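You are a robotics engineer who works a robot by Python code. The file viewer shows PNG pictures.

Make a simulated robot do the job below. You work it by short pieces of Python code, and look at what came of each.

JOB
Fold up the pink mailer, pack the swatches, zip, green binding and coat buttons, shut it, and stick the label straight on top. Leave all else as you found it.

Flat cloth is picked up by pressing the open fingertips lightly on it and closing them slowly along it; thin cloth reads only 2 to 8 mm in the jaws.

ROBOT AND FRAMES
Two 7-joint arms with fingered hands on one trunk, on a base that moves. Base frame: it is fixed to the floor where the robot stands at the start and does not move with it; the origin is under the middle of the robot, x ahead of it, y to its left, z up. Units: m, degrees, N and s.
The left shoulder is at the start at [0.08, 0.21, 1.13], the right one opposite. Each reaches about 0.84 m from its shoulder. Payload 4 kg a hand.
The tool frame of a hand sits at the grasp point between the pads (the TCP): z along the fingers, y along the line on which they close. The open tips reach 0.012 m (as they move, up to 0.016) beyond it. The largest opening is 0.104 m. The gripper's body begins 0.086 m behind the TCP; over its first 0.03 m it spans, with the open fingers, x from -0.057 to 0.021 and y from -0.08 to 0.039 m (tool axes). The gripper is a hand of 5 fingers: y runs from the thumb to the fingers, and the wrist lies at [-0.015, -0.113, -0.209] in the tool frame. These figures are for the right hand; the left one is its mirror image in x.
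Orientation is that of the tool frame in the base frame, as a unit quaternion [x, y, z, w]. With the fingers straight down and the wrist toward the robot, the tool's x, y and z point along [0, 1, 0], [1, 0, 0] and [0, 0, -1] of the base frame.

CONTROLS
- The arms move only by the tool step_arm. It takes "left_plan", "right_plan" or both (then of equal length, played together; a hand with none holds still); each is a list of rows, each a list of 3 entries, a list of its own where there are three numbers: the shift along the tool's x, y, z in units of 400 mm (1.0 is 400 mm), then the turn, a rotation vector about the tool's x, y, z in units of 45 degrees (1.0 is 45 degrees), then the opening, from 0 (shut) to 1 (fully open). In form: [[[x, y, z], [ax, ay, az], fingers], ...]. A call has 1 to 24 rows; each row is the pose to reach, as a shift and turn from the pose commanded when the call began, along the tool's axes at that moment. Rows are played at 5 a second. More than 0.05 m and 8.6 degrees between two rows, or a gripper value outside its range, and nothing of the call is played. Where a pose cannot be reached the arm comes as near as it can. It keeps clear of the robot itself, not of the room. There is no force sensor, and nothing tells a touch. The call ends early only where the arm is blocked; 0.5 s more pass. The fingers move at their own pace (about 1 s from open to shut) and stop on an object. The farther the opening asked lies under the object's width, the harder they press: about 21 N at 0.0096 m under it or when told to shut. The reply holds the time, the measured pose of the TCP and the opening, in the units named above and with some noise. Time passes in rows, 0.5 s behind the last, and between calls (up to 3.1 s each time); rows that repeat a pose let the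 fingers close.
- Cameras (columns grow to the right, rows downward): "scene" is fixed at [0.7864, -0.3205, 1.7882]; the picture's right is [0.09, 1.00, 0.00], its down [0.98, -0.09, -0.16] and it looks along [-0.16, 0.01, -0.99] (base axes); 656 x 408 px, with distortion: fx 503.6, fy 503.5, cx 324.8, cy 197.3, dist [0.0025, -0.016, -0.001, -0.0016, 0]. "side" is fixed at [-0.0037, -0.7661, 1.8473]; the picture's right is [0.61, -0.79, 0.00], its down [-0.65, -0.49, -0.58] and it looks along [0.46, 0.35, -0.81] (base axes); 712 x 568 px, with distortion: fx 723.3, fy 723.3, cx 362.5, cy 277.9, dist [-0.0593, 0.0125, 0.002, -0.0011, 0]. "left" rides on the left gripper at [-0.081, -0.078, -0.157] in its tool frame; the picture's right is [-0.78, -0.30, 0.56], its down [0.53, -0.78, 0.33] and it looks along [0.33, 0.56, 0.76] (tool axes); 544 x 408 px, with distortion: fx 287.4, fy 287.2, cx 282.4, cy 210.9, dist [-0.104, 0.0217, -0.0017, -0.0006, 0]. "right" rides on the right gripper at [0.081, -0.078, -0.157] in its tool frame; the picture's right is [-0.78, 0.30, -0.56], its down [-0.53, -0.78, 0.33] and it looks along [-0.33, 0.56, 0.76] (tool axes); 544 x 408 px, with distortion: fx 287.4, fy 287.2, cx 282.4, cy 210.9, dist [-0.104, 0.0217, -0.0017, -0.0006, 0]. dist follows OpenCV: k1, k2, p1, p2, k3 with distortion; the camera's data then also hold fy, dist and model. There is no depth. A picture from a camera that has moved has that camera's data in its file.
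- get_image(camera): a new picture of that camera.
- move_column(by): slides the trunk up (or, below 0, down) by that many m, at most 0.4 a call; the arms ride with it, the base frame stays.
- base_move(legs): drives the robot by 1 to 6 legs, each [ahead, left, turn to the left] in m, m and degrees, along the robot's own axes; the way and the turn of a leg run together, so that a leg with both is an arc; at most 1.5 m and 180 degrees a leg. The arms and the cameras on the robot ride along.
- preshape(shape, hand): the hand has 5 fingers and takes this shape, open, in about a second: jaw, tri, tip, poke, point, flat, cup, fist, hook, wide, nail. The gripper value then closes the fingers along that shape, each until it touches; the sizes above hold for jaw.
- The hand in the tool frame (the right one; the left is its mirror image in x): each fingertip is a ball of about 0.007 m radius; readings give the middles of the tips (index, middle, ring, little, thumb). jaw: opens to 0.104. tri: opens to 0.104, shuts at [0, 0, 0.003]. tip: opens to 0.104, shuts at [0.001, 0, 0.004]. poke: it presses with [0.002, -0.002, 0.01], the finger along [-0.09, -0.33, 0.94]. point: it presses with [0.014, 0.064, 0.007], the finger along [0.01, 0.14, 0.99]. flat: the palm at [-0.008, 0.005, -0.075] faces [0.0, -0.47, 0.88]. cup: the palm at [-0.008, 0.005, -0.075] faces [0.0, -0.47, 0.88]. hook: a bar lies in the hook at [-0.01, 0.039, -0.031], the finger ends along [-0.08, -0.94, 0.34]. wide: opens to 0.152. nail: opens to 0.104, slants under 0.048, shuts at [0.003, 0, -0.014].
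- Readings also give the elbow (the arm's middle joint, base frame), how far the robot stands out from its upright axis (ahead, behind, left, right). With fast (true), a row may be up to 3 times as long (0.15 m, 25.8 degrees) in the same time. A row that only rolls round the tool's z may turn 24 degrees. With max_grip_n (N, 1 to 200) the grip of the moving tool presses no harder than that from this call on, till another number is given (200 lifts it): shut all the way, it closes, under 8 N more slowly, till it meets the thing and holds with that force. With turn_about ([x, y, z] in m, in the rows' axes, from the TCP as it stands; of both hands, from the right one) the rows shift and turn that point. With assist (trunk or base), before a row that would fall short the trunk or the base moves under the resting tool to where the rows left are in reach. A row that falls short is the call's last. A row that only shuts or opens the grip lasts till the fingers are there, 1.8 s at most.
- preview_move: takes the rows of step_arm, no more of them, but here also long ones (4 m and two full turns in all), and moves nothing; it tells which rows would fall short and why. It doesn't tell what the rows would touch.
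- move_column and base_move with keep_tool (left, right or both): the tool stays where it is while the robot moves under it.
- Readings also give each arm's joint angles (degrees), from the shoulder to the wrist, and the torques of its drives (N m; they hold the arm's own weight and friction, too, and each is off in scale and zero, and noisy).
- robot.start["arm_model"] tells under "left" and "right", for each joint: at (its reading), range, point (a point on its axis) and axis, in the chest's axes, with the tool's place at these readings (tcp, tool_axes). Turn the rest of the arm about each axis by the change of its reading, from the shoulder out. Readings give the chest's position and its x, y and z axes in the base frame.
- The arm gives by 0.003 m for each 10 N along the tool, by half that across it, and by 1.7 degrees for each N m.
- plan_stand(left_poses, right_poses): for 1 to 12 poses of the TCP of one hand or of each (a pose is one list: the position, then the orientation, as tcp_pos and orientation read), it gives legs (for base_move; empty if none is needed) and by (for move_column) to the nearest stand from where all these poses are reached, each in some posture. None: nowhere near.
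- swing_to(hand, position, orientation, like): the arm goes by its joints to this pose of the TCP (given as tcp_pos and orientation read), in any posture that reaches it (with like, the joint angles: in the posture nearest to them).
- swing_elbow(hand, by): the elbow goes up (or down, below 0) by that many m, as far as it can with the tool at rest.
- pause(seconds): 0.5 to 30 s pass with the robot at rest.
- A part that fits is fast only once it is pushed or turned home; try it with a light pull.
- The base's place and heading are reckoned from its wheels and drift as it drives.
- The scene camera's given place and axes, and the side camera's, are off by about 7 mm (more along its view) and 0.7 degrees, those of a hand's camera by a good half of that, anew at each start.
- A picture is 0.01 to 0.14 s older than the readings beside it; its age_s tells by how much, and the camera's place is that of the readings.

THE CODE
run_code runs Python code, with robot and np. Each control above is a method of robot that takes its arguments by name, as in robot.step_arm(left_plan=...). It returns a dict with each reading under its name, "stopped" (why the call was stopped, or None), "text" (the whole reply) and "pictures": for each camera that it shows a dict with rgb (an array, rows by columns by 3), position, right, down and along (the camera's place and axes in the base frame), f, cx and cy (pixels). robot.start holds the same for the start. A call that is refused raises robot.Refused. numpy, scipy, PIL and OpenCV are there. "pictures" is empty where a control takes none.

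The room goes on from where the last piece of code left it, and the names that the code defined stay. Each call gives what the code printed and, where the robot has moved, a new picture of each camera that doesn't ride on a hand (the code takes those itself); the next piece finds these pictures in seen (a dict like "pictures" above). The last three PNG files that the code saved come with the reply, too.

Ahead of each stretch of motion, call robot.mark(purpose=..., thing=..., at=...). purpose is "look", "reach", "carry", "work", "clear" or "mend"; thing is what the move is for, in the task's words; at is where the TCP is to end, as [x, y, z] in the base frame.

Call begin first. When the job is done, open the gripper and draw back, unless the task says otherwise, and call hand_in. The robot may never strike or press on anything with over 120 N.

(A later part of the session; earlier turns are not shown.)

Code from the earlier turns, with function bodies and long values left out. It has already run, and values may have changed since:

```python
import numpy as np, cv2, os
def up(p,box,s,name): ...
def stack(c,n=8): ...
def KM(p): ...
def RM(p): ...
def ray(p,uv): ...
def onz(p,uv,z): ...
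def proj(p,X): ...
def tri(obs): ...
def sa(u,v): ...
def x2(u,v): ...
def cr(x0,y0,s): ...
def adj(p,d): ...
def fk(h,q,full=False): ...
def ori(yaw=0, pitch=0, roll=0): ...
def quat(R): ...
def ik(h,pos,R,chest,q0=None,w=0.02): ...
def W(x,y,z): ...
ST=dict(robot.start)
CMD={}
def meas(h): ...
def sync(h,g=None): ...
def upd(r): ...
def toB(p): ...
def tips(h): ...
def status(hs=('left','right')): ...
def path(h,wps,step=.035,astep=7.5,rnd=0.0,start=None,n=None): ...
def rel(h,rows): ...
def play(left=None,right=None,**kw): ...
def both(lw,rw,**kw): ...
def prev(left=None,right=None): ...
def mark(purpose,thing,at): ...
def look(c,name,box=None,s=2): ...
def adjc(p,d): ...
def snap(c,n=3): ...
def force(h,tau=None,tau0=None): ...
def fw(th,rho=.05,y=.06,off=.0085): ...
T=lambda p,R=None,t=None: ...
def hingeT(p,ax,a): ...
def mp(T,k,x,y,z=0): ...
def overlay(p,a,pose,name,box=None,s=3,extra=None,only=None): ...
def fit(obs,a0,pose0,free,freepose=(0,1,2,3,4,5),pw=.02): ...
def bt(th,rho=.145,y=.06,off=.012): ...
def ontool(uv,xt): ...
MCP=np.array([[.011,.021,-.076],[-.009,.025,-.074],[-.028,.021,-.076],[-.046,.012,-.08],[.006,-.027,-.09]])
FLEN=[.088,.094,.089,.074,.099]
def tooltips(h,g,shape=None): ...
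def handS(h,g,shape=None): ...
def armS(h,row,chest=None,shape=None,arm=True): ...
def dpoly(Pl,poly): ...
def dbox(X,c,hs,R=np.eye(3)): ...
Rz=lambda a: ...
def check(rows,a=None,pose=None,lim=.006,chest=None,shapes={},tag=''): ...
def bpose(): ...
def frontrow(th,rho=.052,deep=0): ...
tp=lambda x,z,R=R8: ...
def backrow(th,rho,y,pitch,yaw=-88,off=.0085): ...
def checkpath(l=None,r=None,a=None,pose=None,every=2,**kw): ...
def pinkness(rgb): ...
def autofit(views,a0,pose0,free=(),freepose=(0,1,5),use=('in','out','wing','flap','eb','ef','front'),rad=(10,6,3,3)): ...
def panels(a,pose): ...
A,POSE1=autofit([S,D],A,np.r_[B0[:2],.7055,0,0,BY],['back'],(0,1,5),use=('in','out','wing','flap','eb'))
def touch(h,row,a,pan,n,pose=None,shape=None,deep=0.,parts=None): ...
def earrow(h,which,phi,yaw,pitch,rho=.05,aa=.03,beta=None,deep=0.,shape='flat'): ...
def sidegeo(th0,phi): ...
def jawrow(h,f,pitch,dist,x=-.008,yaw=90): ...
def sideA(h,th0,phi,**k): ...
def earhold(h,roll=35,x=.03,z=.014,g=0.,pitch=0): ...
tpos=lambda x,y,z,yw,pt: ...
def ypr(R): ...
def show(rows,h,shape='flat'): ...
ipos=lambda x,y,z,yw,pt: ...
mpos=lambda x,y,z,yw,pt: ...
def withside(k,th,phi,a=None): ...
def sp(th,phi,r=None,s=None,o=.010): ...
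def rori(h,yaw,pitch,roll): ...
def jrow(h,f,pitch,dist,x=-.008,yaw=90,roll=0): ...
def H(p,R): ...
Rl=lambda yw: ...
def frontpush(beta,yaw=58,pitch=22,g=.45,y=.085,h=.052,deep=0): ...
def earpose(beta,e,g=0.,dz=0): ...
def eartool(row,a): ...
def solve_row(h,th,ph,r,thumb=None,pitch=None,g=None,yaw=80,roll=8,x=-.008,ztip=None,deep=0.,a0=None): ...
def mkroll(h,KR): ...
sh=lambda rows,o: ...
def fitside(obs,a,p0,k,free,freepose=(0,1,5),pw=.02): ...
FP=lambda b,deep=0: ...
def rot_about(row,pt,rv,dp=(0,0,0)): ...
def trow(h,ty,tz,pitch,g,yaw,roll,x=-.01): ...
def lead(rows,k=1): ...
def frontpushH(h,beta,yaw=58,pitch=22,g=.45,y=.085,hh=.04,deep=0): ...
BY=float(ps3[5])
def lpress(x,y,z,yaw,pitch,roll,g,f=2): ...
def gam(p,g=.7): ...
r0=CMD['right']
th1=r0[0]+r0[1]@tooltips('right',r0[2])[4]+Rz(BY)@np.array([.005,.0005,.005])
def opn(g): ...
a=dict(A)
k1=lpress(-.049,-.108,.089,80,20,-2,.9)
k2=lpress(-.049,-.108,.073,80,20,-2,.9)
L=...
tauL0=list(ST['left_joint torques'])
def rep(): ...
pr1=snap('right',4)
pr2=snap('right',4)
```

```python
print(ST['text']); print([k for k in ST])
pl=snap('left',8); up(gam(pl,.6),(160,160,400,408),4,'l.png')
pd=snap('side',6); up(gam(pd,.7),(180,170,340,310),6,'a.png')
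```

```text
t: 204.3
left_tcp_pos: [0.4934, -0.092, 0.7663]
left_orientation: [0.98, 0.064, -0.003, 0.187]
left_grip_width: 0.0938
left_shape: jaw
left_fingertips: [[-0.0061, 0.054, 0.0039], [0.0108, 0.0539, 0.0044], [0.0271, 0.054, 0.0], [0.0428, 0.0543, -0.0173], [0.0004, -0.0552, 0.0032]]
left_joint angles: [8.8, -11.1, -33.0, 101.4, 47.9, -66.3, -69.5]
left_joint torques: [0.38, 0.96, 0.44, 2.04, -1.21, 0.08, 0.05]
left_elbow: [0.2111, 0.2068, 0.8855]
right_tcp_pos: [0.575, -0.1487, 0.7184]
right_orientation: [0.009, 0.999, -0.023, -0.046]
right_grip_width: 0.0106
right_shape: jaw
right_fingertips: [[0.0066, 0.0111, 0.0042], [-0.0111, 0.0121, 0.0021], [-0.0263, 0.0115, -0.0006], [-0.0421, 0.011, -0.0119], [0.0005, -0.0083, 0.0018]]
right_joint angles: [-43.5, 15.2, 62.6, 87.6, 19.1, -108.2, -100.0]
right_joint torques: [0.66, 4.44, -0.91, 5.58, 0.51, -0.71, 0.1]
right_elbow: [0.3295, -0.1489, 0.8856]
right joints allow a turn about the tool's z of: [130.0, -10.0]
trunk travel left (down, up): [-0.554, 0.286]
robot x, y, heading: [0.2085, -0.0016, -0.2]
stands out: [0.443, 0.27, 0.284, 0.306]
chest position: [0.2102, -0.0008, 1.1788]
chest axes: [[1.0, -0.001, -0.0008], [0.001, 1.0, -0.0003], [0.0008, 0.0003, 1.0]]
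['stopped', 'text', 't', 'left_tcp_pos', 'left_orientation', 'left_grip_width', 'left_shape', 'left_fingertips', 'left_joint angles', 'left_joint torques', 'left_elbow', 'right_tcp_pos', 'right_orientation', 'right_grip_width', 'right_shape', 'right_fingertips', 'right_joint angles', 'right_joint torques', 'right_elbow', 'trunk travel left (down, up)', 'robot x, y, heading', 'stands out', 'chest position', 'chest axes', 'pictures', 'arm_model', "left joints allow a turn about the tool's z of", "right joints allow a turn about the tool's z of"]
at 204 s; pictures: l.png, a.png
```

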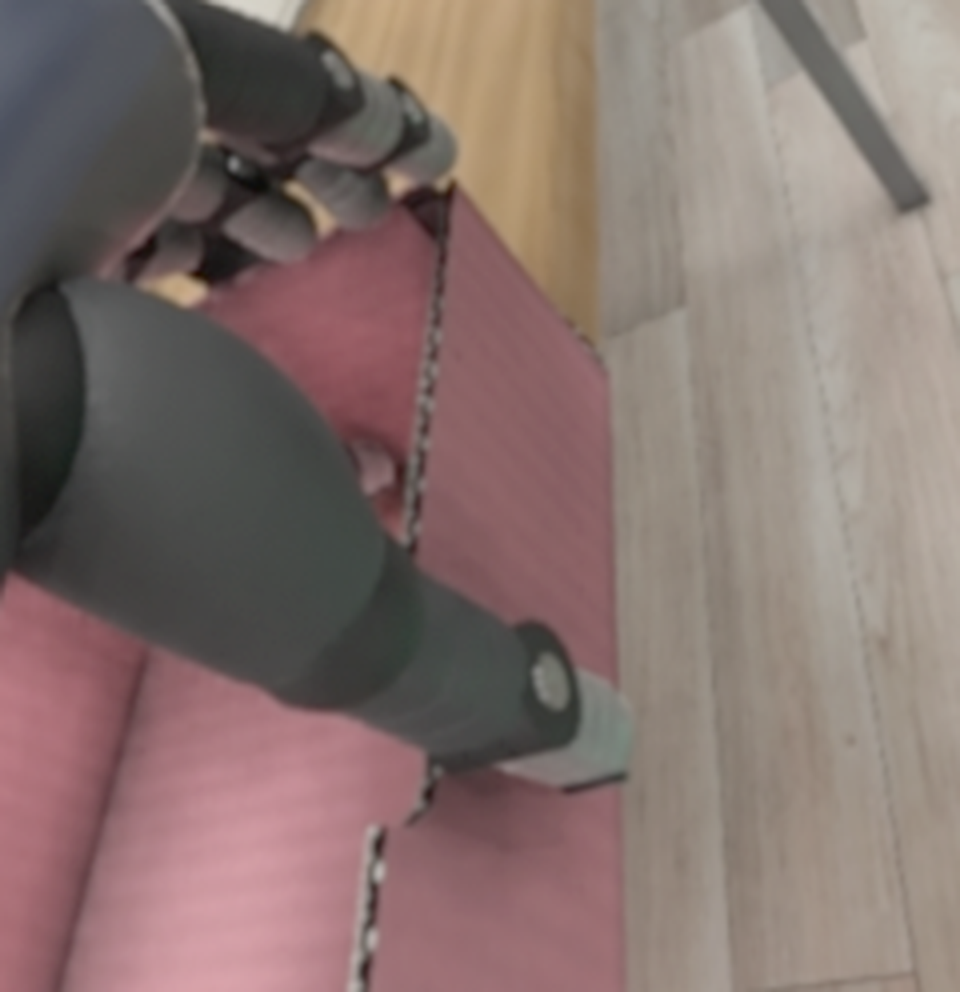

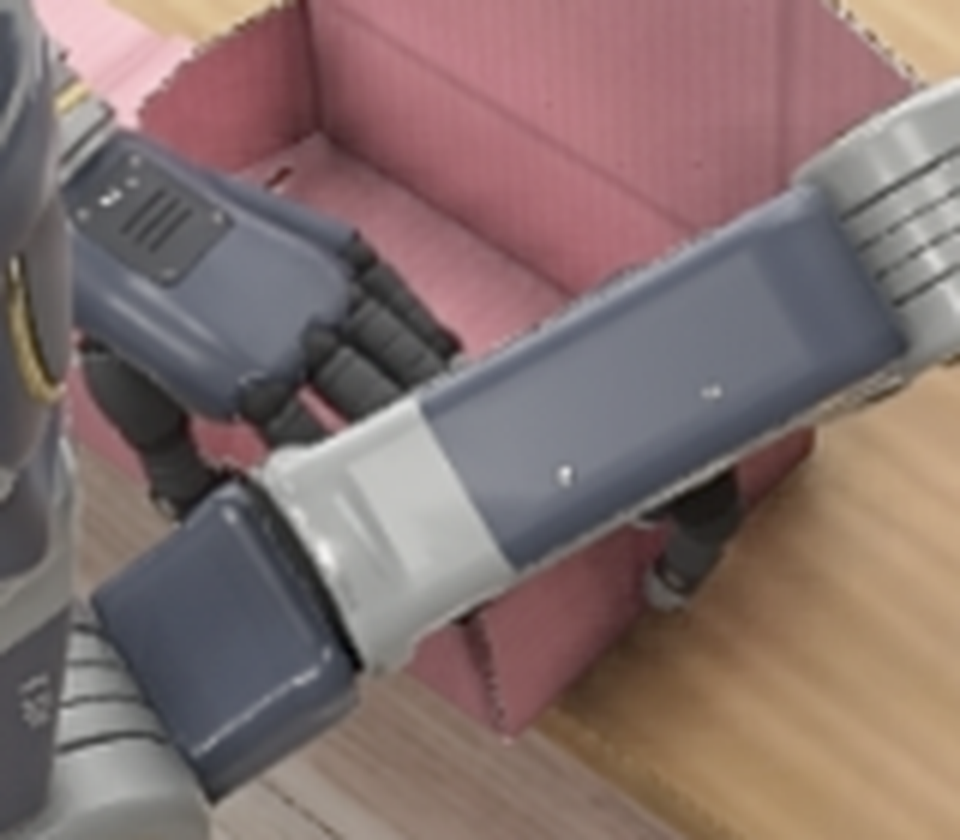

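```python
k0=lpress(-.049,-.105,.084,80,20,-4,.9);k1=lpress(-.049,-.1035,.080,80,20,-4,.9); k2=lpress(-.049,-.1035,.066,80,20,-4,.9)
check({'left':k2,'right':CMD['right']},a,bpose(),lim=.001)
L=[k0,k1]+path('left',[k2],start=k1,n=3)
mark('mend','pink mailer: press the right inner wall down into its slots',k2[0])
play(L); rep(); pr1=snap('right',4); pl=snap('left',5)
up(gam(pr1,.7),(170,100,370,290),5,'r.png'); up(gam(pl,.6),(180,160,330,310),6,'l.png')
```

```text
l/front:indexTip-7,index-0 | l/efR:indexTip-3,middleTip-1 | l/ribR:middle-1 | l/inR:middleTip-8,ringTip-4,middle-2 | r/efR:indexTip+1 | r/inR:index-7,littleTip-6,middle-4,ring-3 | hands little-palm 9
t 205.8 F [ 1.5 -2.3 14.9] w 0.0088 
 L [array([-0.0654, -0.113 ,  0.077 ]), array([-0.0499, -0.1046,  0.0763])] 
 R [array([-0.0111, -0.1059,  0.0102]), array([ 0.0071, -0.1078,  0.009 ]), array([ 0.0222, -0.1061,  0.0116]), array([-0.0038, -0.1292,  0.0118])]
at 206 s; pictures: scene, side, r.png, l.png
```

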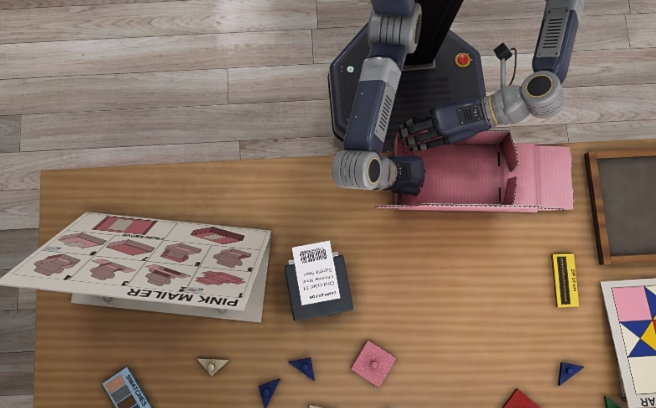

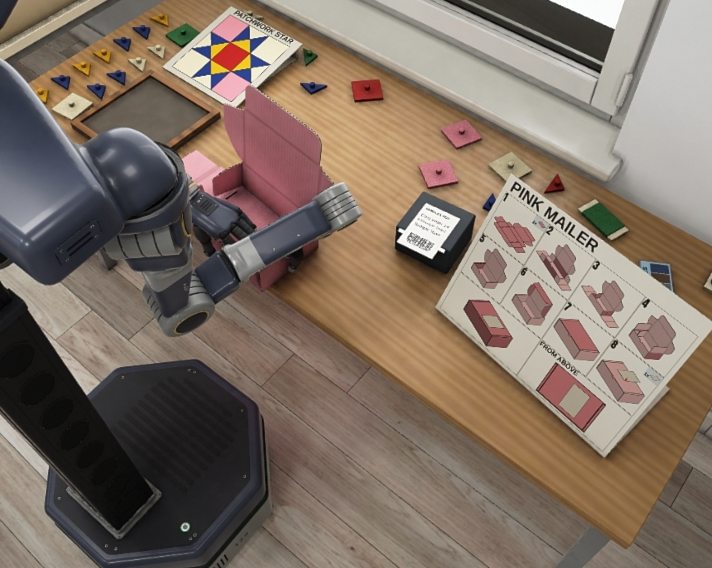

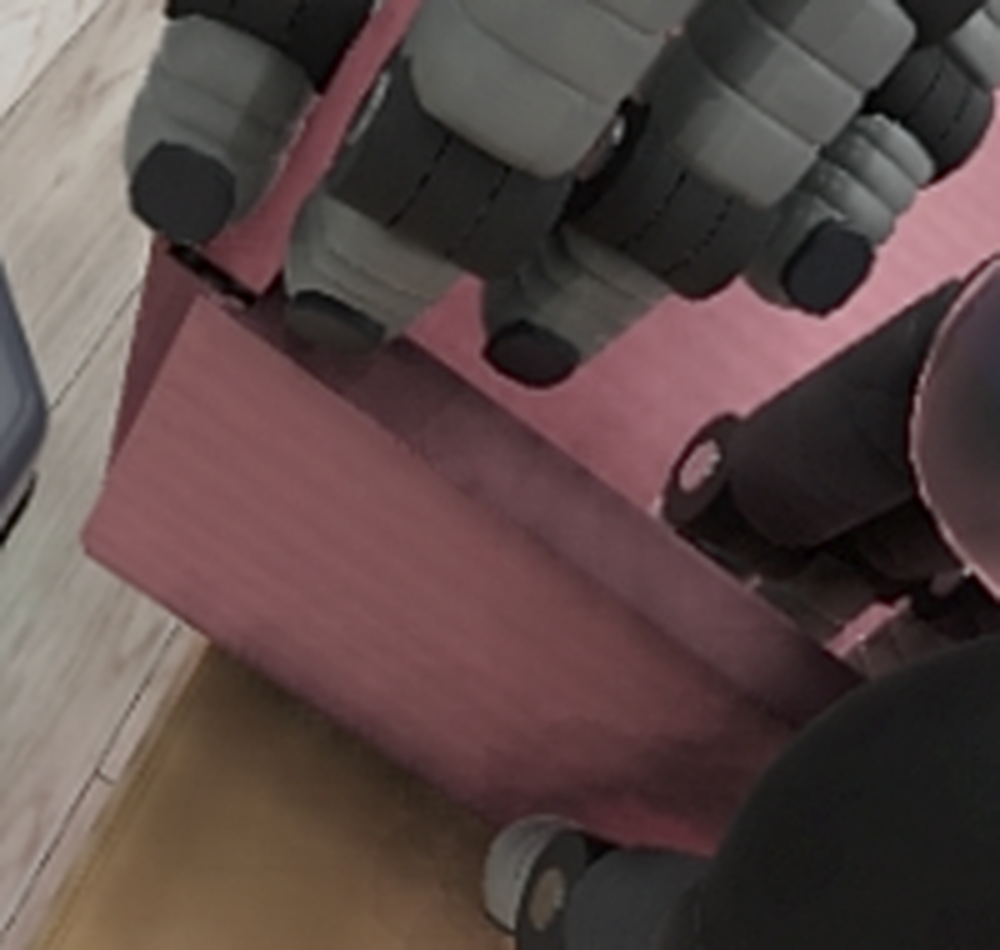

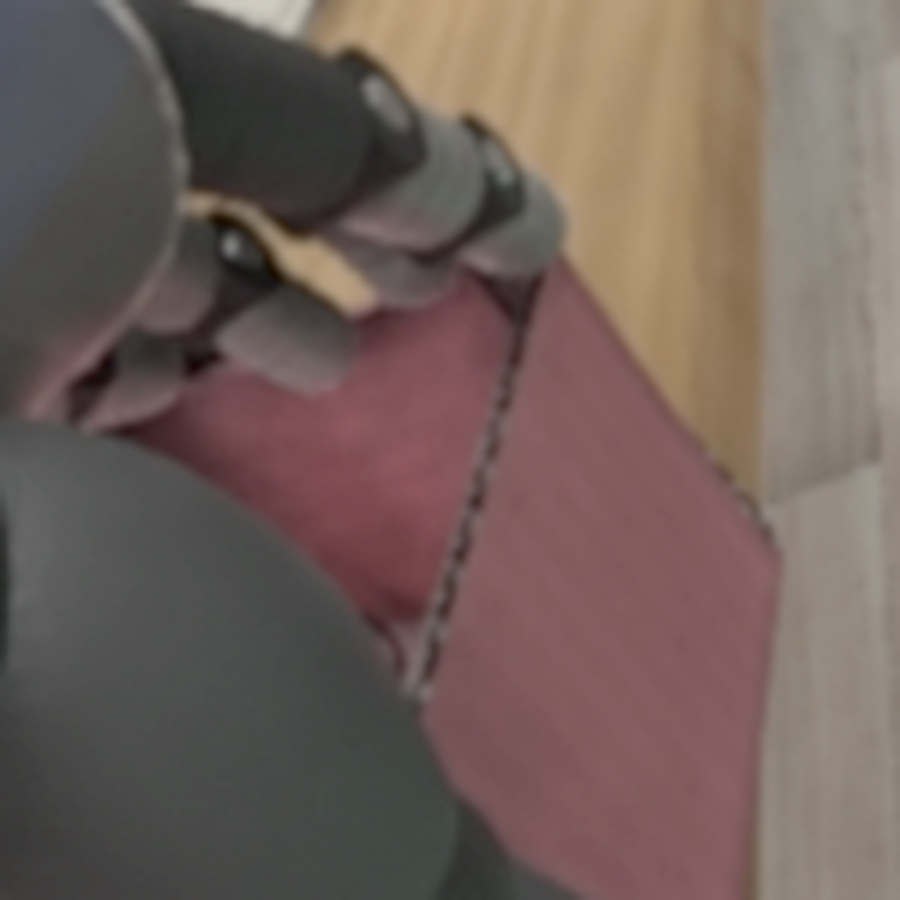

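```python
ps=snap('scene',6); pr=snap('right',6)
a=dict(A);a.update(front=84,back=84,outR=90,ribR=90,inR=90)
p0=bpose(); piv=W(-.005,-.116,0)
def yawed(p0,piv,d):
    p=p0.copy(); p[:3]=piv+Rz(d)@(p0[:3]-piv); p[5]+=d; return p
p1=yawed(p0,piv,-3.6)
overlay(ps,a,p1,'s.png',(360,110,590,230),5)
overlay(gam(pr,.7),a,p1,'r.png',(160,0,544,340),3)
```

```text
at 206 s; pictures: s.png, r.png
```

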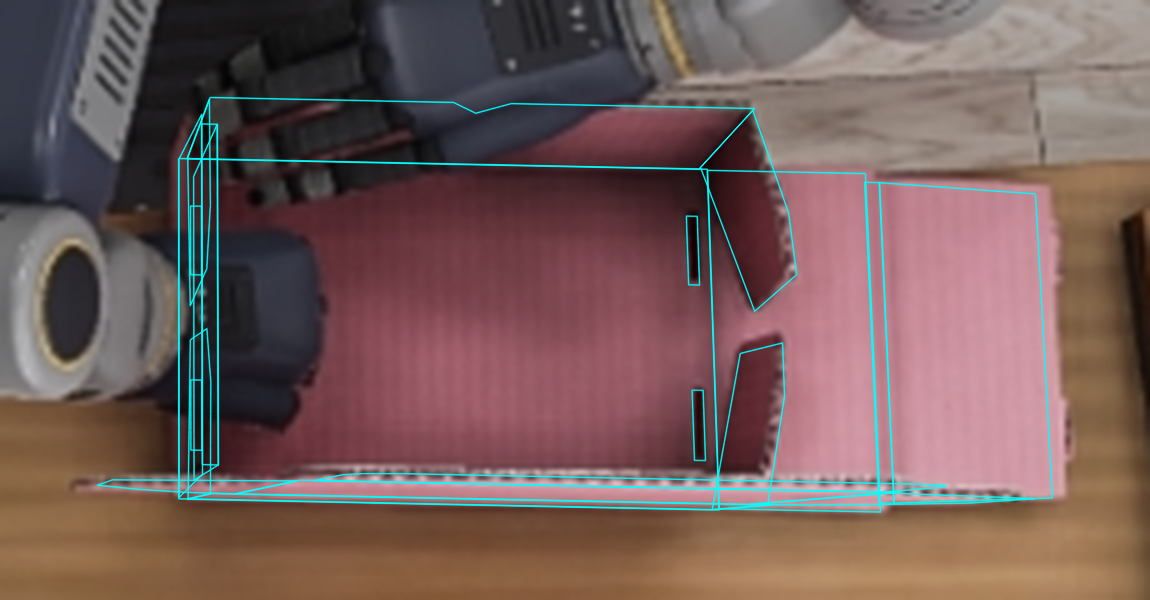

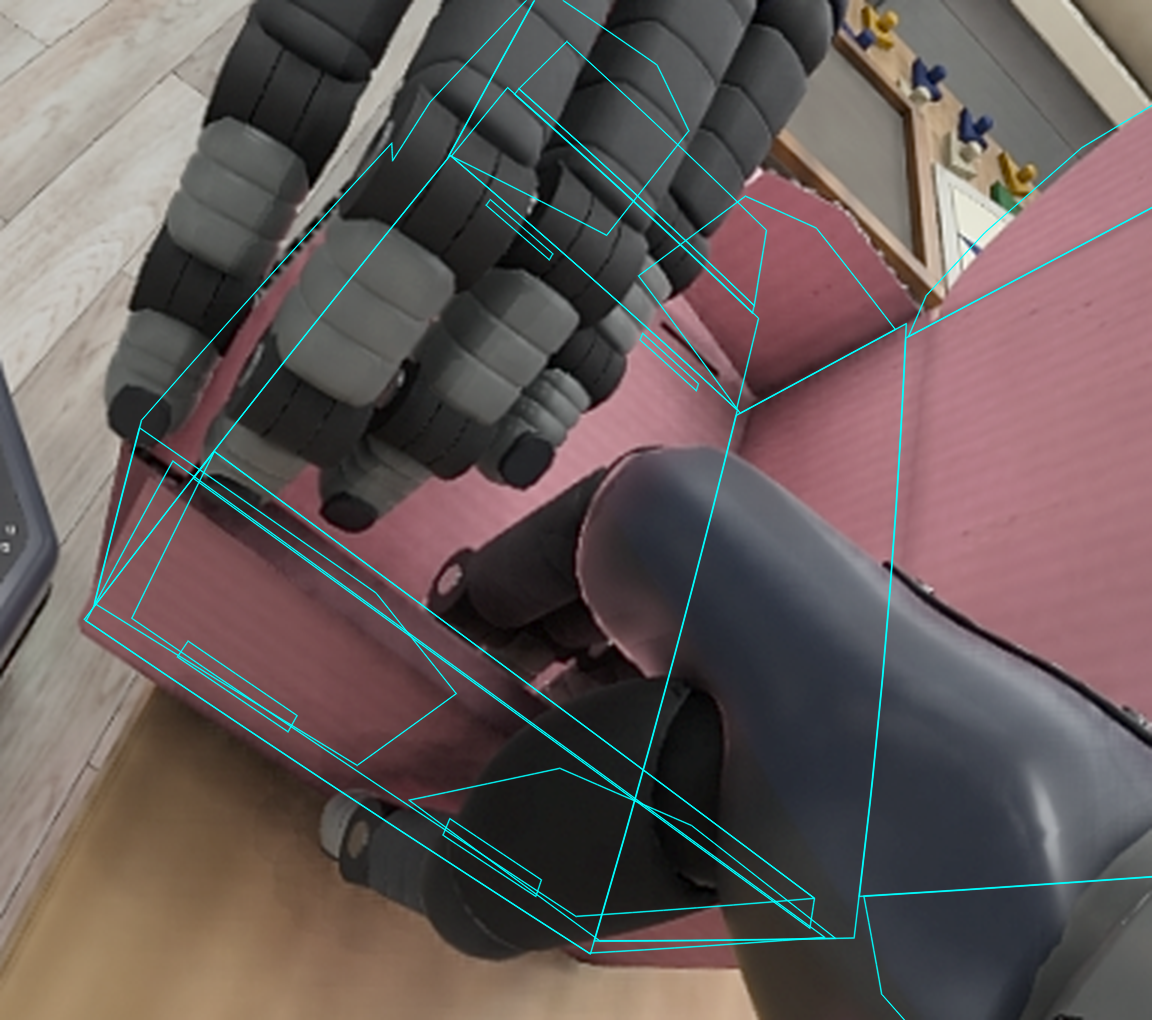

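```python
mark('work','pink mailer: check that the right tabs hold',opn(.24)[0])
R=[opn(g) for g in (.12,.15,.19,.24,.26)]
R=[[r[0]+np.array([0,0,.003*min(1,(i+1)/3)]),r[1],r[2]] for i,r in enumerate(R)]
l0=CMD['left']
L=[l0]*3+[[l0[0]+np.array([0,0,z]),l0[1],l0[2]] for z in (.002,.004,.006,.008,.010,.012,.015,.02)]
hov=lpress(-.05,-.080,.115,82,14,-2,.9)
L+=path('left',[hov],start=L[-1],step=.014)
play(L,lead(R)); rep()
pl=snap('left',6); ps=snap('scene',6); pr=snap('right',5)
up(gam(pl,.6),(200,190,360,350),6,'l.png');up(gam(ps,.8),(360,110,590,230),5,'s.png');up(gam(pr,.7),(150,100,370,290),5,'r.png')
```

```text
t 209.9 F [ 1.  -0.5 -0.3] w 0.0265 
 L [array([-0.0682, -0.0844,  0.1101]), array([-0.0519, -0.0803,  0.1137])] 
 R [array([-0.012 , -0.087 ,  0.0116]), array([ 0.0056, -0.0855,  0.0108]), array([ 0.0214, -0.0853,  0.0126]), array([-0.004 , -0.1286,  0.015 ])]
at 210 s; pictures: scene, side, l.png, s.png, r.png
```

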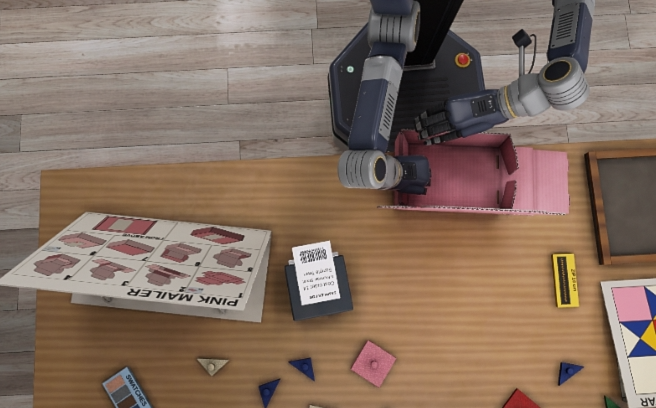

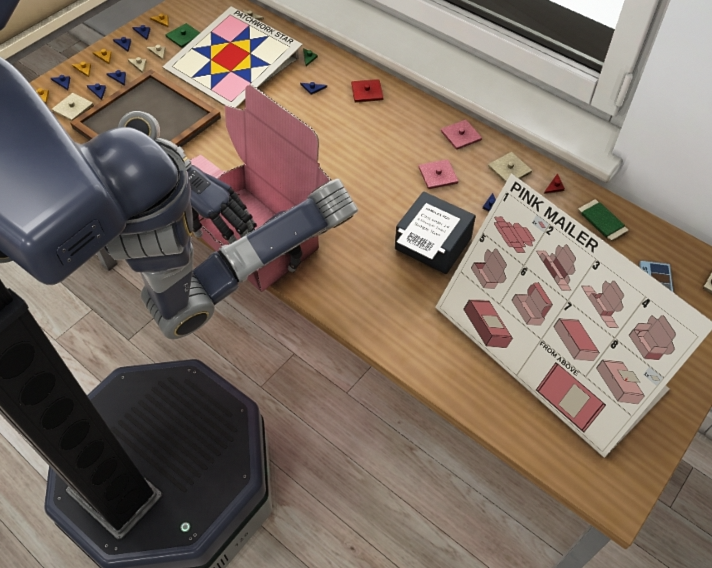

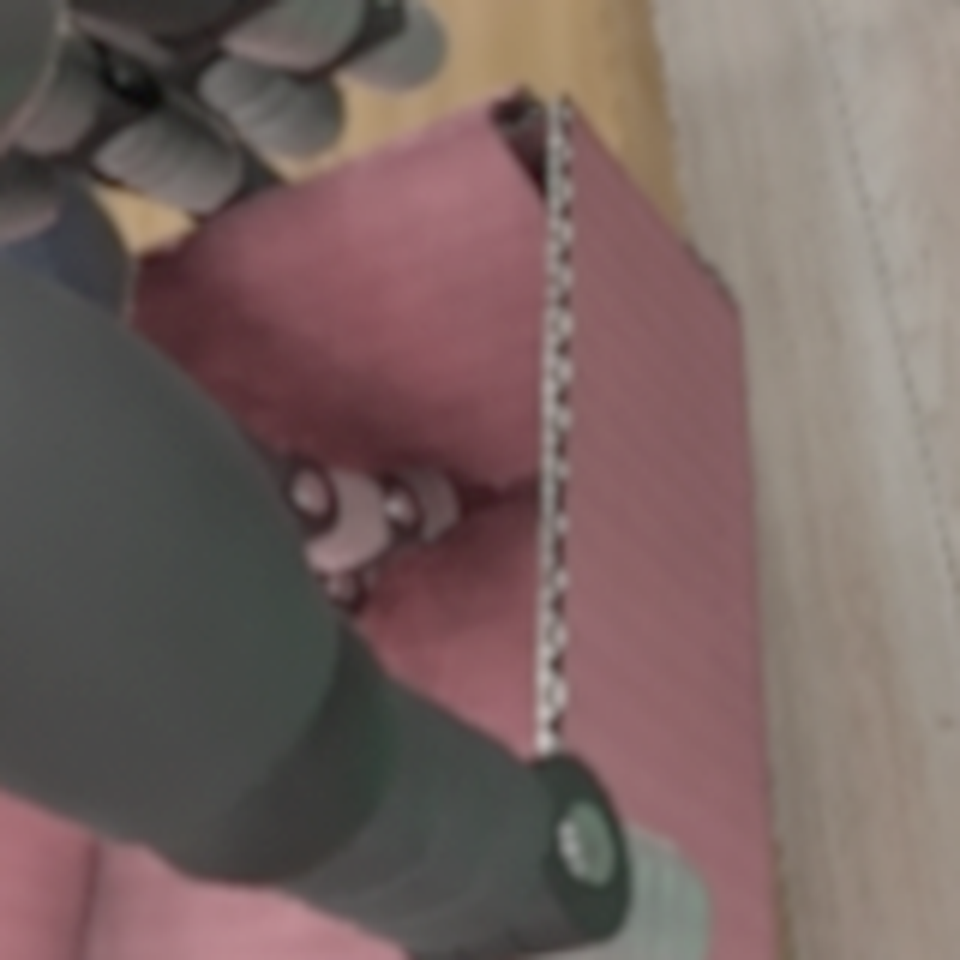

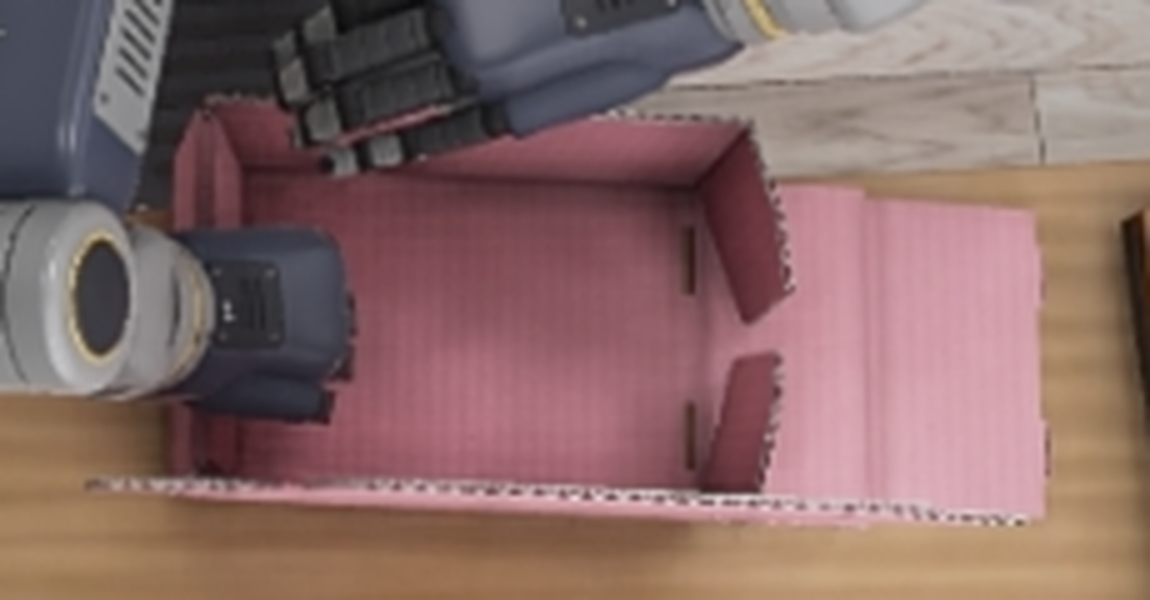

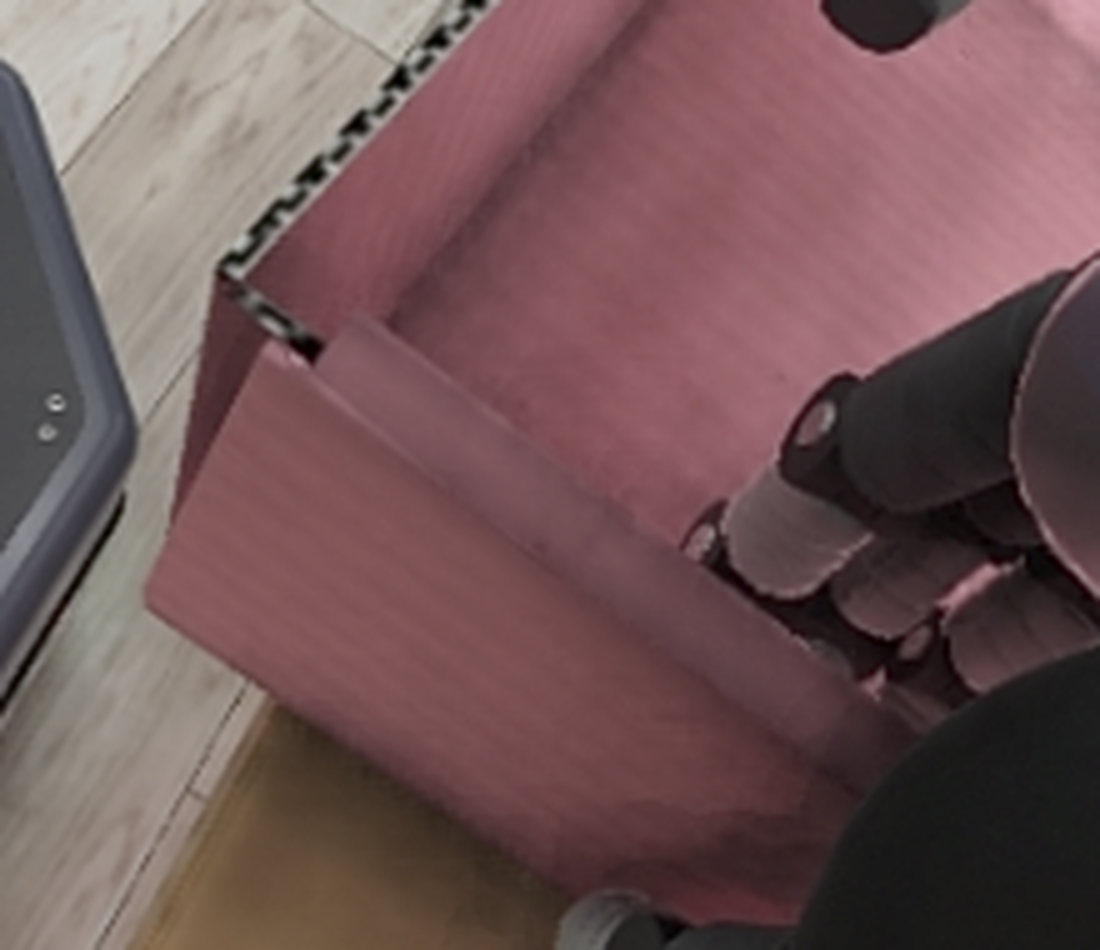

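```python
c=cr(360,110,5)
a=dict(A);a.update(front=84,back=84,outR=90,ribR=80,inR=87)
obs=[(ps,c(688,227),('base',-.0545,.1094)),(ps,c(689,293),('base',-.0235,.1094)),(ps,c(691,403),('base',.0235,.1094)),(ps,c(691,470),('base',.0545,.1094)),
 (ps,c(864,189),('outL',-.0755,.187)),(ps,c(1035,211),('inL',-.0678,.262)),(ps,c(750,120),('front',-.145,.1133,-.0014)),(ps,c(206,97),('front',-.145,-.1133,-.0014)),(ps,c(175,152),('outR',-.0755,-.117,-.0028))]
c2=cr(150,100,5)
obs+=[(pr,c2(148,598),('outR',-.0755,-.117,-.0028)),(pr,c2(272,342),('outR',-.0755,-.187,-.0028)),(pr,c2(220,270),('front',-.145,-.1133,-.0028))]
a,p1=fit(obs,a,yawed(p0,piv,-5),['front','outR'],(0,1,5))
overlay(ps,a,p1,'s.png',(360,110,590,230),5)
overlay(gam(pr,.7),a,p1,'r.png',(160,0,544,340),3)
overlay(gam(pl,.65),a,p1,'l.png',(130,170,390,408),4)
print(MCP,FLEN)
```

```text
{'front': np.float64(86.1), 'outR': np.float64(92.0)} [ 0.5926 -0.0344  0.7048  0.      0.     -7.7824] res [0.3 0.3 0.6 0.  0.3 0.2 0.8 0.6 0.8 2.5 0.2 0.8]
[[ 0.011  0.021 -0.076]
 [-0.009  0.025 -0.074]
 [-0.028  0.021 -0.076]
 [-0.046  0.012 -0.08 ]
 [ 0.006 -0.027 -0.09 ]] [0.088, 0.094, 0.089, 0.074, 0.099]
at 210 s; pictures: s.png, r.png, l.png
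```

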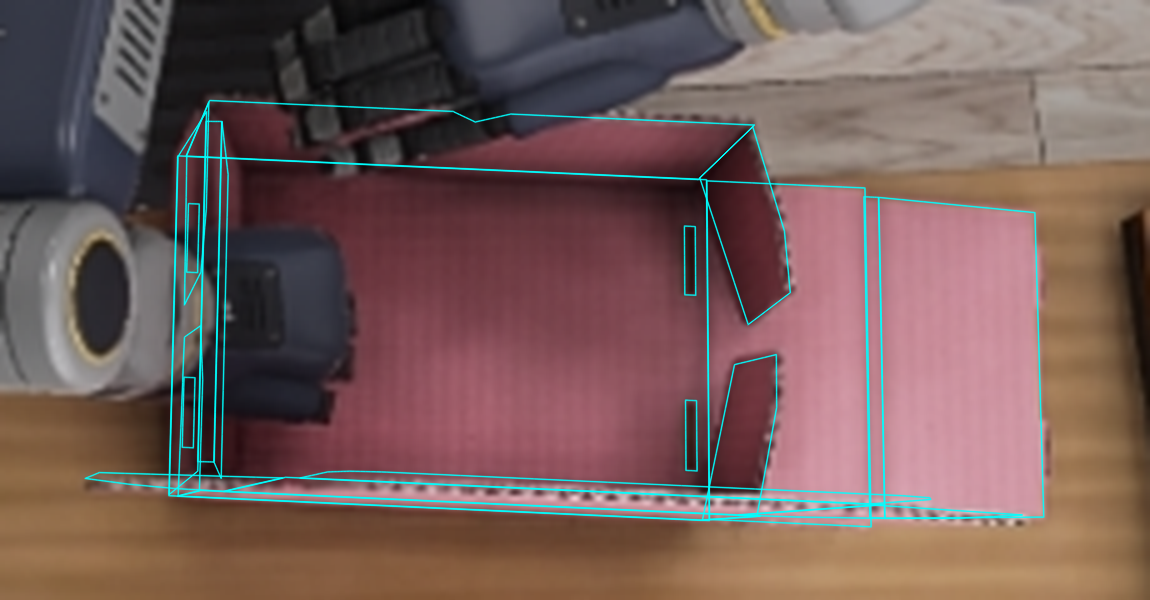

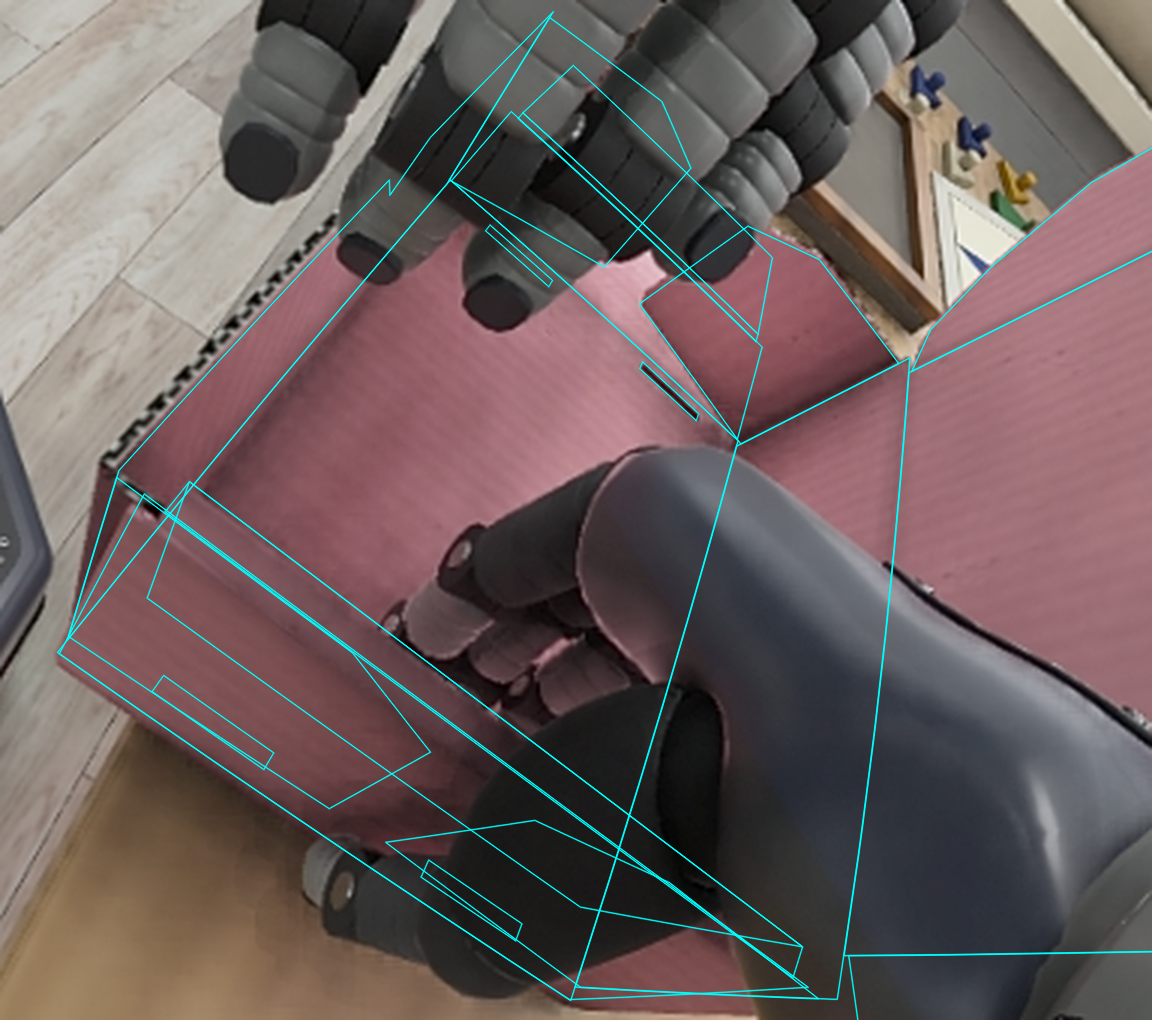

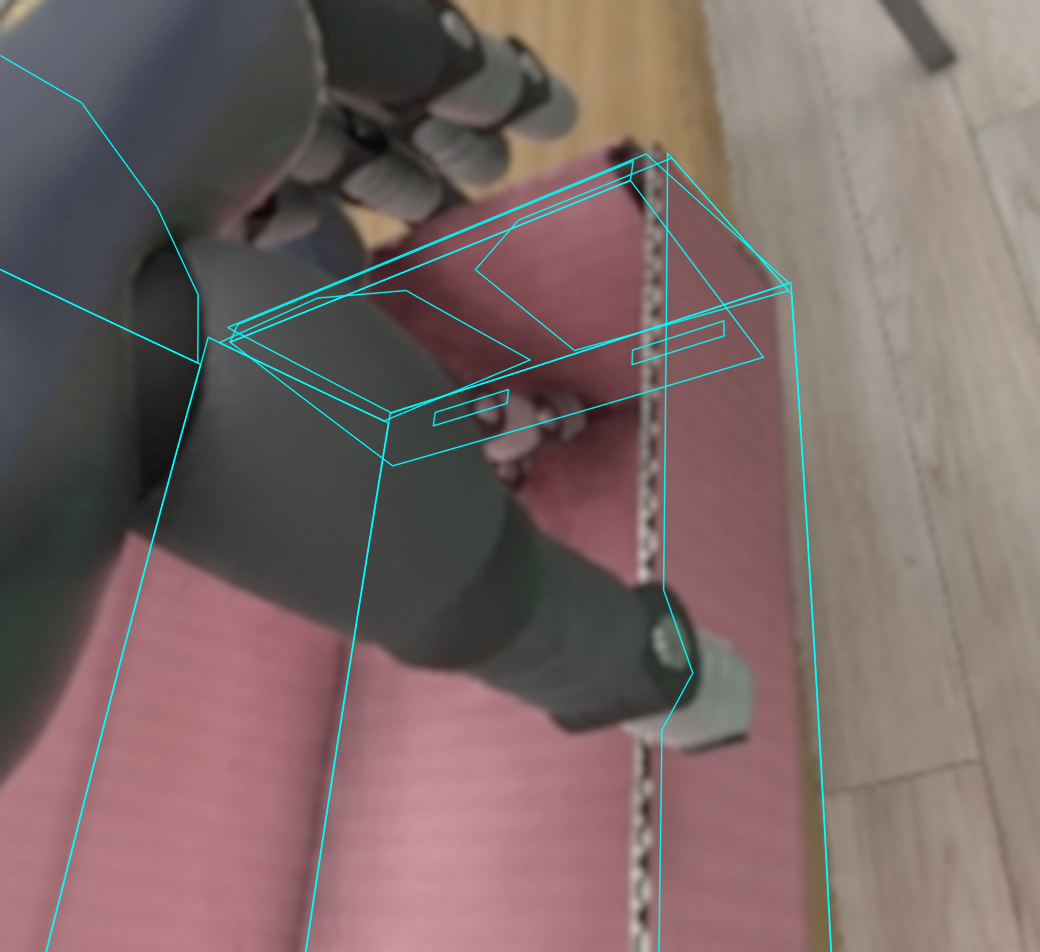

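```python
B0=p1[:3].copy();BY=float(p1[5]);A.update(a)
print([toB(t).round(4) for t in tips('right')],toB(meas('right')[0]),ypr(meas('right')[1]))
print([toB(t).round(4) for t in tips('left')])
RL=rori('left',90,20,0)
def lhold(z,g=0.): return [W(-.008,-.012,z),RL,g]
print([toB(t).round(4) for t in lhold(.012)[0]+tooltips('left',0)@RL.T])
L=path('left',[(W(-.07,-.035,.108),rori('left',86,16,0),.5),(W(-.015,-.015,.10),RL,.0),lhold(.018)],rnd=.8,step=.028)
print(len(L));checkpath(lead(L),None,A,bpose(),lim=.004,every=1)
def rp(x,z,roll,g,y=-.114,pitch=0): return [W(x,y,z),rori('right',90,pitch,roll),g]
R=path('right',[rp(.033,.034,45,.24)],astep=6.5)
checkpath([lhold(.012)],R,A,bpose(),lim=.004,every=2)
check({'left':lhold(.012),'right':rp(.033,.022,45,.1)},A,bpose())
print(ik('right',*rp(.033,.022,45,.1)[:2],np.array(ST['chest position']),ST['right_joint angles'])[0],ik('left',*lhold(.012)[:2],np.array(ST['chest position']),ST['left_joint angles'])[0])
```

```text
[array([-0.0134, -0.0855,  0.0116]), array([ 0.0041, -0.0824,  0.0108]), array([ 0.0197, -0.0809,  0.0126]), array([ 0.0353, -0.0761,  0.0229]), array([-0.0018, -0.1262,  0.015 ])] [-0.0043 -0.1046  0.0164] [97. -3.  5.]
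[array([-0.086 , -0.0908,  0.1111]), array([-0.0696, -0.0878,  0.1101]), array([-0.0537, -0.0823,  0.1137]), array([-0.0387, -0.0749,  0.13  ]), array([-0.1046,  0.014 ,  0.0857])]
[array([-0.014 , -0.0199,  0.0106]), array([ 0.003 , -0.0199,  0.0106]), array([ 0.019 , -0.0195,  0.0147]), array([ 0.034 , -0.0173,  0.0267]), array([-0.008 , -0.0055,  0.0064])]
7
0 r/outR:thumbTip+1 | r/inR:indexTip+1,middleTip+3 | hands ringTip-palm 27
1 r/outR:thumbTip+1 | r/inR:indexTip+1,middleTip+3 | hands ringTip-palm 26
2 r/outR:thumbTip+1 | r/inR:indexTip+1,middleTip+3 | hands middle-palm 31
3 r/outR:thumbTip+1 | r/inR:indexTip+1,middleTip+3 | hands middle-middle 28
4 r/outR:thumbTip+1 | r/inR:indexTip+1,middleTip+3 | hands middle-middle 19
5 r/outR:thumbTip+1 | r/inR:indexTip+1,middleTip+3 | hands middle-middle 10
6 r/outR:thumbTip+1 | r/inR:indexTip+1,middleTip+3 | hands middle-middle 6
0 l/table:thumbTip+2 | l/base:thumbTip-1,indexTip+4,middleTip+4 | r/outR:thumbTip+2 | r/inR:indexTip+0,middleTip+2 | hands middle-middle 9
2 l/table:thumbTip+2 | l/base:thumbTip-1,indexTip+4,middleTip+4 | r/outR:thumbTip+4 | r/inR:indexTip-1,middleTip+1 | hands middle-middle 13
4 l/table:thumbTip+2 | l/base:thumbTip-1,indexTip+4,middleTip+4 | r/inR:indexTip-3,middleTip-0,ringTip+3 | hands middle-middle 17
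6 l/table:thumbTip+2 | l/base:thumbTip-1,indexTip+4,middleTip+4 | r/inR:indexTip-4,middleTip-2,ringTip+2 | hands middle-middle 20
7 l/table:thumbTip+2 | l/base:thumbTip-1,indexTip+4,middleTip+4 | r/ribR:palm+1 | r/inR:indexTip-5,middleTip-2,palm+1,ringTip+1 | hands middle-middle 22
 l/table:thumbTip+2 | l/base:thumbTip-1,indexTip+4,middleTip+4 | r/efR:palm-3 | r/ebR:thumbTip+4,indexTip+4,middleTip+5,ringTip+5 | r/outR:palm-6,thumbTip+1 | r/ribR:palm-7,index+5,littleTip+6 | r/inR:ringTip-8,middleTip-5,palm-5,index-5 | hands middle-middle 25
[ -33.  -25.   27.  103.   57.  -39. -117.] [  8.  13. -27.  73.  63. -78. -89.]
at 210 s; pictures: none, as the robot has not moved
```

```python
print([j['range'] for j in robot.start['arm_model']['right']['joints']] if 'joints' in robot.start['arm_model']['right'] else robot.start['arm_model']['right'])
R=path('right',[rp(.033,.034,45,.24),rp(.033,.02,45,.24)],astep=6.5)
prev(right=R)
```

```text
{'at': [-0.02, 19.77, 1.78, 129.22, 0.57, -111.94, -1.46], 'range': [[-107.0, 107.0], [-66.0, 124.0], [-147.0, 147.0], [2.0, 147.0], [-164.0, 164.0], [-115.0, 115.0], [-172.0, 172.0]], 'point': [[0.0775, -0.2101, 0.0702], [0.0777, -0.2101, 0.0002], [0.1083, -0.21, -0.0844], [0.161, -0.2094, -0.2887], [0.1931, -0.2113, -0.196], [0.2977, -0.2162, -0.021], [0.34, -0.2162, -0.0768]], 'axis': [[0.002, 0.0, -1.0], [0.0003, -1.0, 0.0], [0.3402, 0.0002, -0.9403], [-0.0289, -0.9995, -0.0106], [0.5131, -0.0239, 0.858], [-0.0204, -0.9997, -0.0157], [0.6043, 0.0002, -0.7968]], 'slides': [False, False, False, False, False, False, False], 'tcp': [0.4118, -0.2011, -0.2299], 'tool_axes': [[0.0, 1.0, 0.0003], [1.0, 0.0, 0.0031], [0.0031, 0.0003, -1.0]]}
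right every row is in reach
right fingertips at the last pose, as now bent (base frame): [[0.611, -0.132, 0.716], [0.623, -0.132, 0.728], [0.632, -0.134, 0.742], [0.634, -0.132, 0.761], [0.609, -0.174, 0.72]]
at 210 s; pictures: scene, side
```

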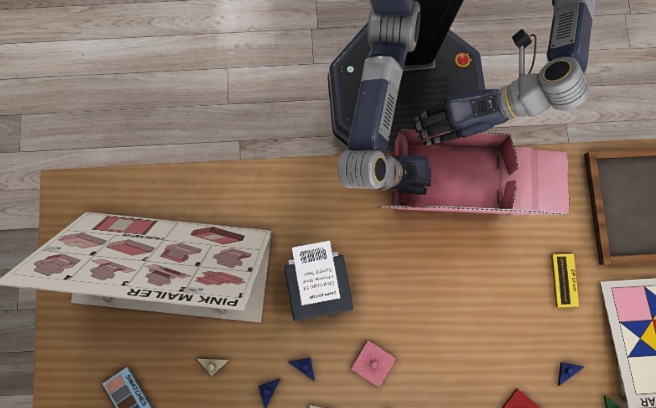

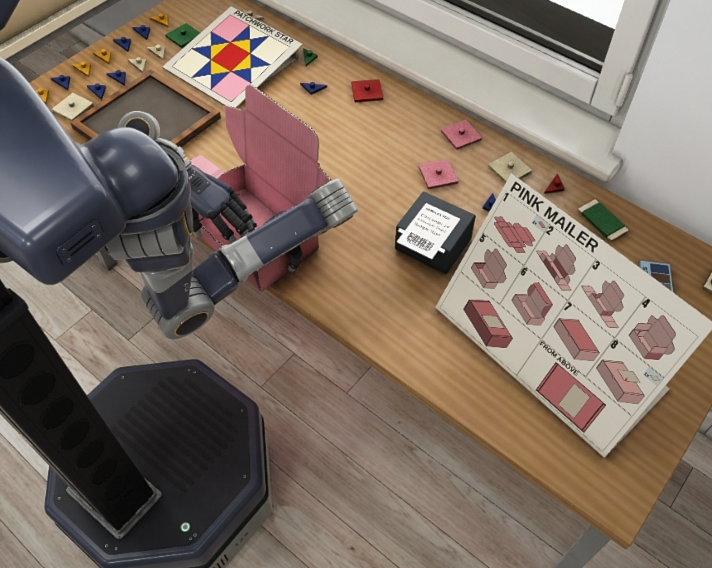

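```python
RL=rori('left',90,18,0)
def lhold(z,g=0.): return [W(-.008,.006,z),RL,g]
L=lead(path('left',[(W(-.07,-.03,.11),rori('left',86,16,0),.45),(W(-.012,.004,.10),RL,.0),lhold(.022)],rnd=.8,step=.028))+[lhold(.012),lhold(.007)]
checkpath(L,None,A,bpose(),lim=.003,every=3)
mark('reach','pink mailer: hold its floor',lhold(.007)[0])
play(L); status(['left'])
pl=snap('left',8); up(gam(pl,.6),(200,60,440,260),5,'l.png')
```

```text
0 r/outR:thumbTip+1 | r/inR:indexTip+1,middleTip+3 | hands ringTip-palm 29
3 r/outR:thumbTip+1 | r/inR:indexTip+1,middleTip+3 | hands middle-palm 43
6 r/outR:thumbTip+1 | r/inR:indexTip+1,middleTip+3 | hands middle-middle 27
9 l/table:thumbTip-3,indexTip+1,middleTip+1 | l/base:thumbTip-5,indexTip-2,middleTip-2,thumb+2 | r/outR:thumbTip+1 | r/inR:indexTip+1,middleTip+3 | hands middle-middle 24
t 212.4 stopped None chest [0.2101, -0.0002, 1.1786]
left tcp [ 0.5869 -0.0248  0.7189] B [-0.0069  0.0087  0.0141] err mm [1.4 2.6 7.1] ang [ 0.  -0.3  0.3] w 0.0123
   q [13.5, 12.8, -31.1, 75.3, 61.6, -80.4, -88.1] tau [-2.33, 2.37, -1.69, 1.78, -0.29, 0.36, -0.14] elbow [0.3331, 0.2308, 0.8831]
at 213 s; pictures: scene, side, l.png
```

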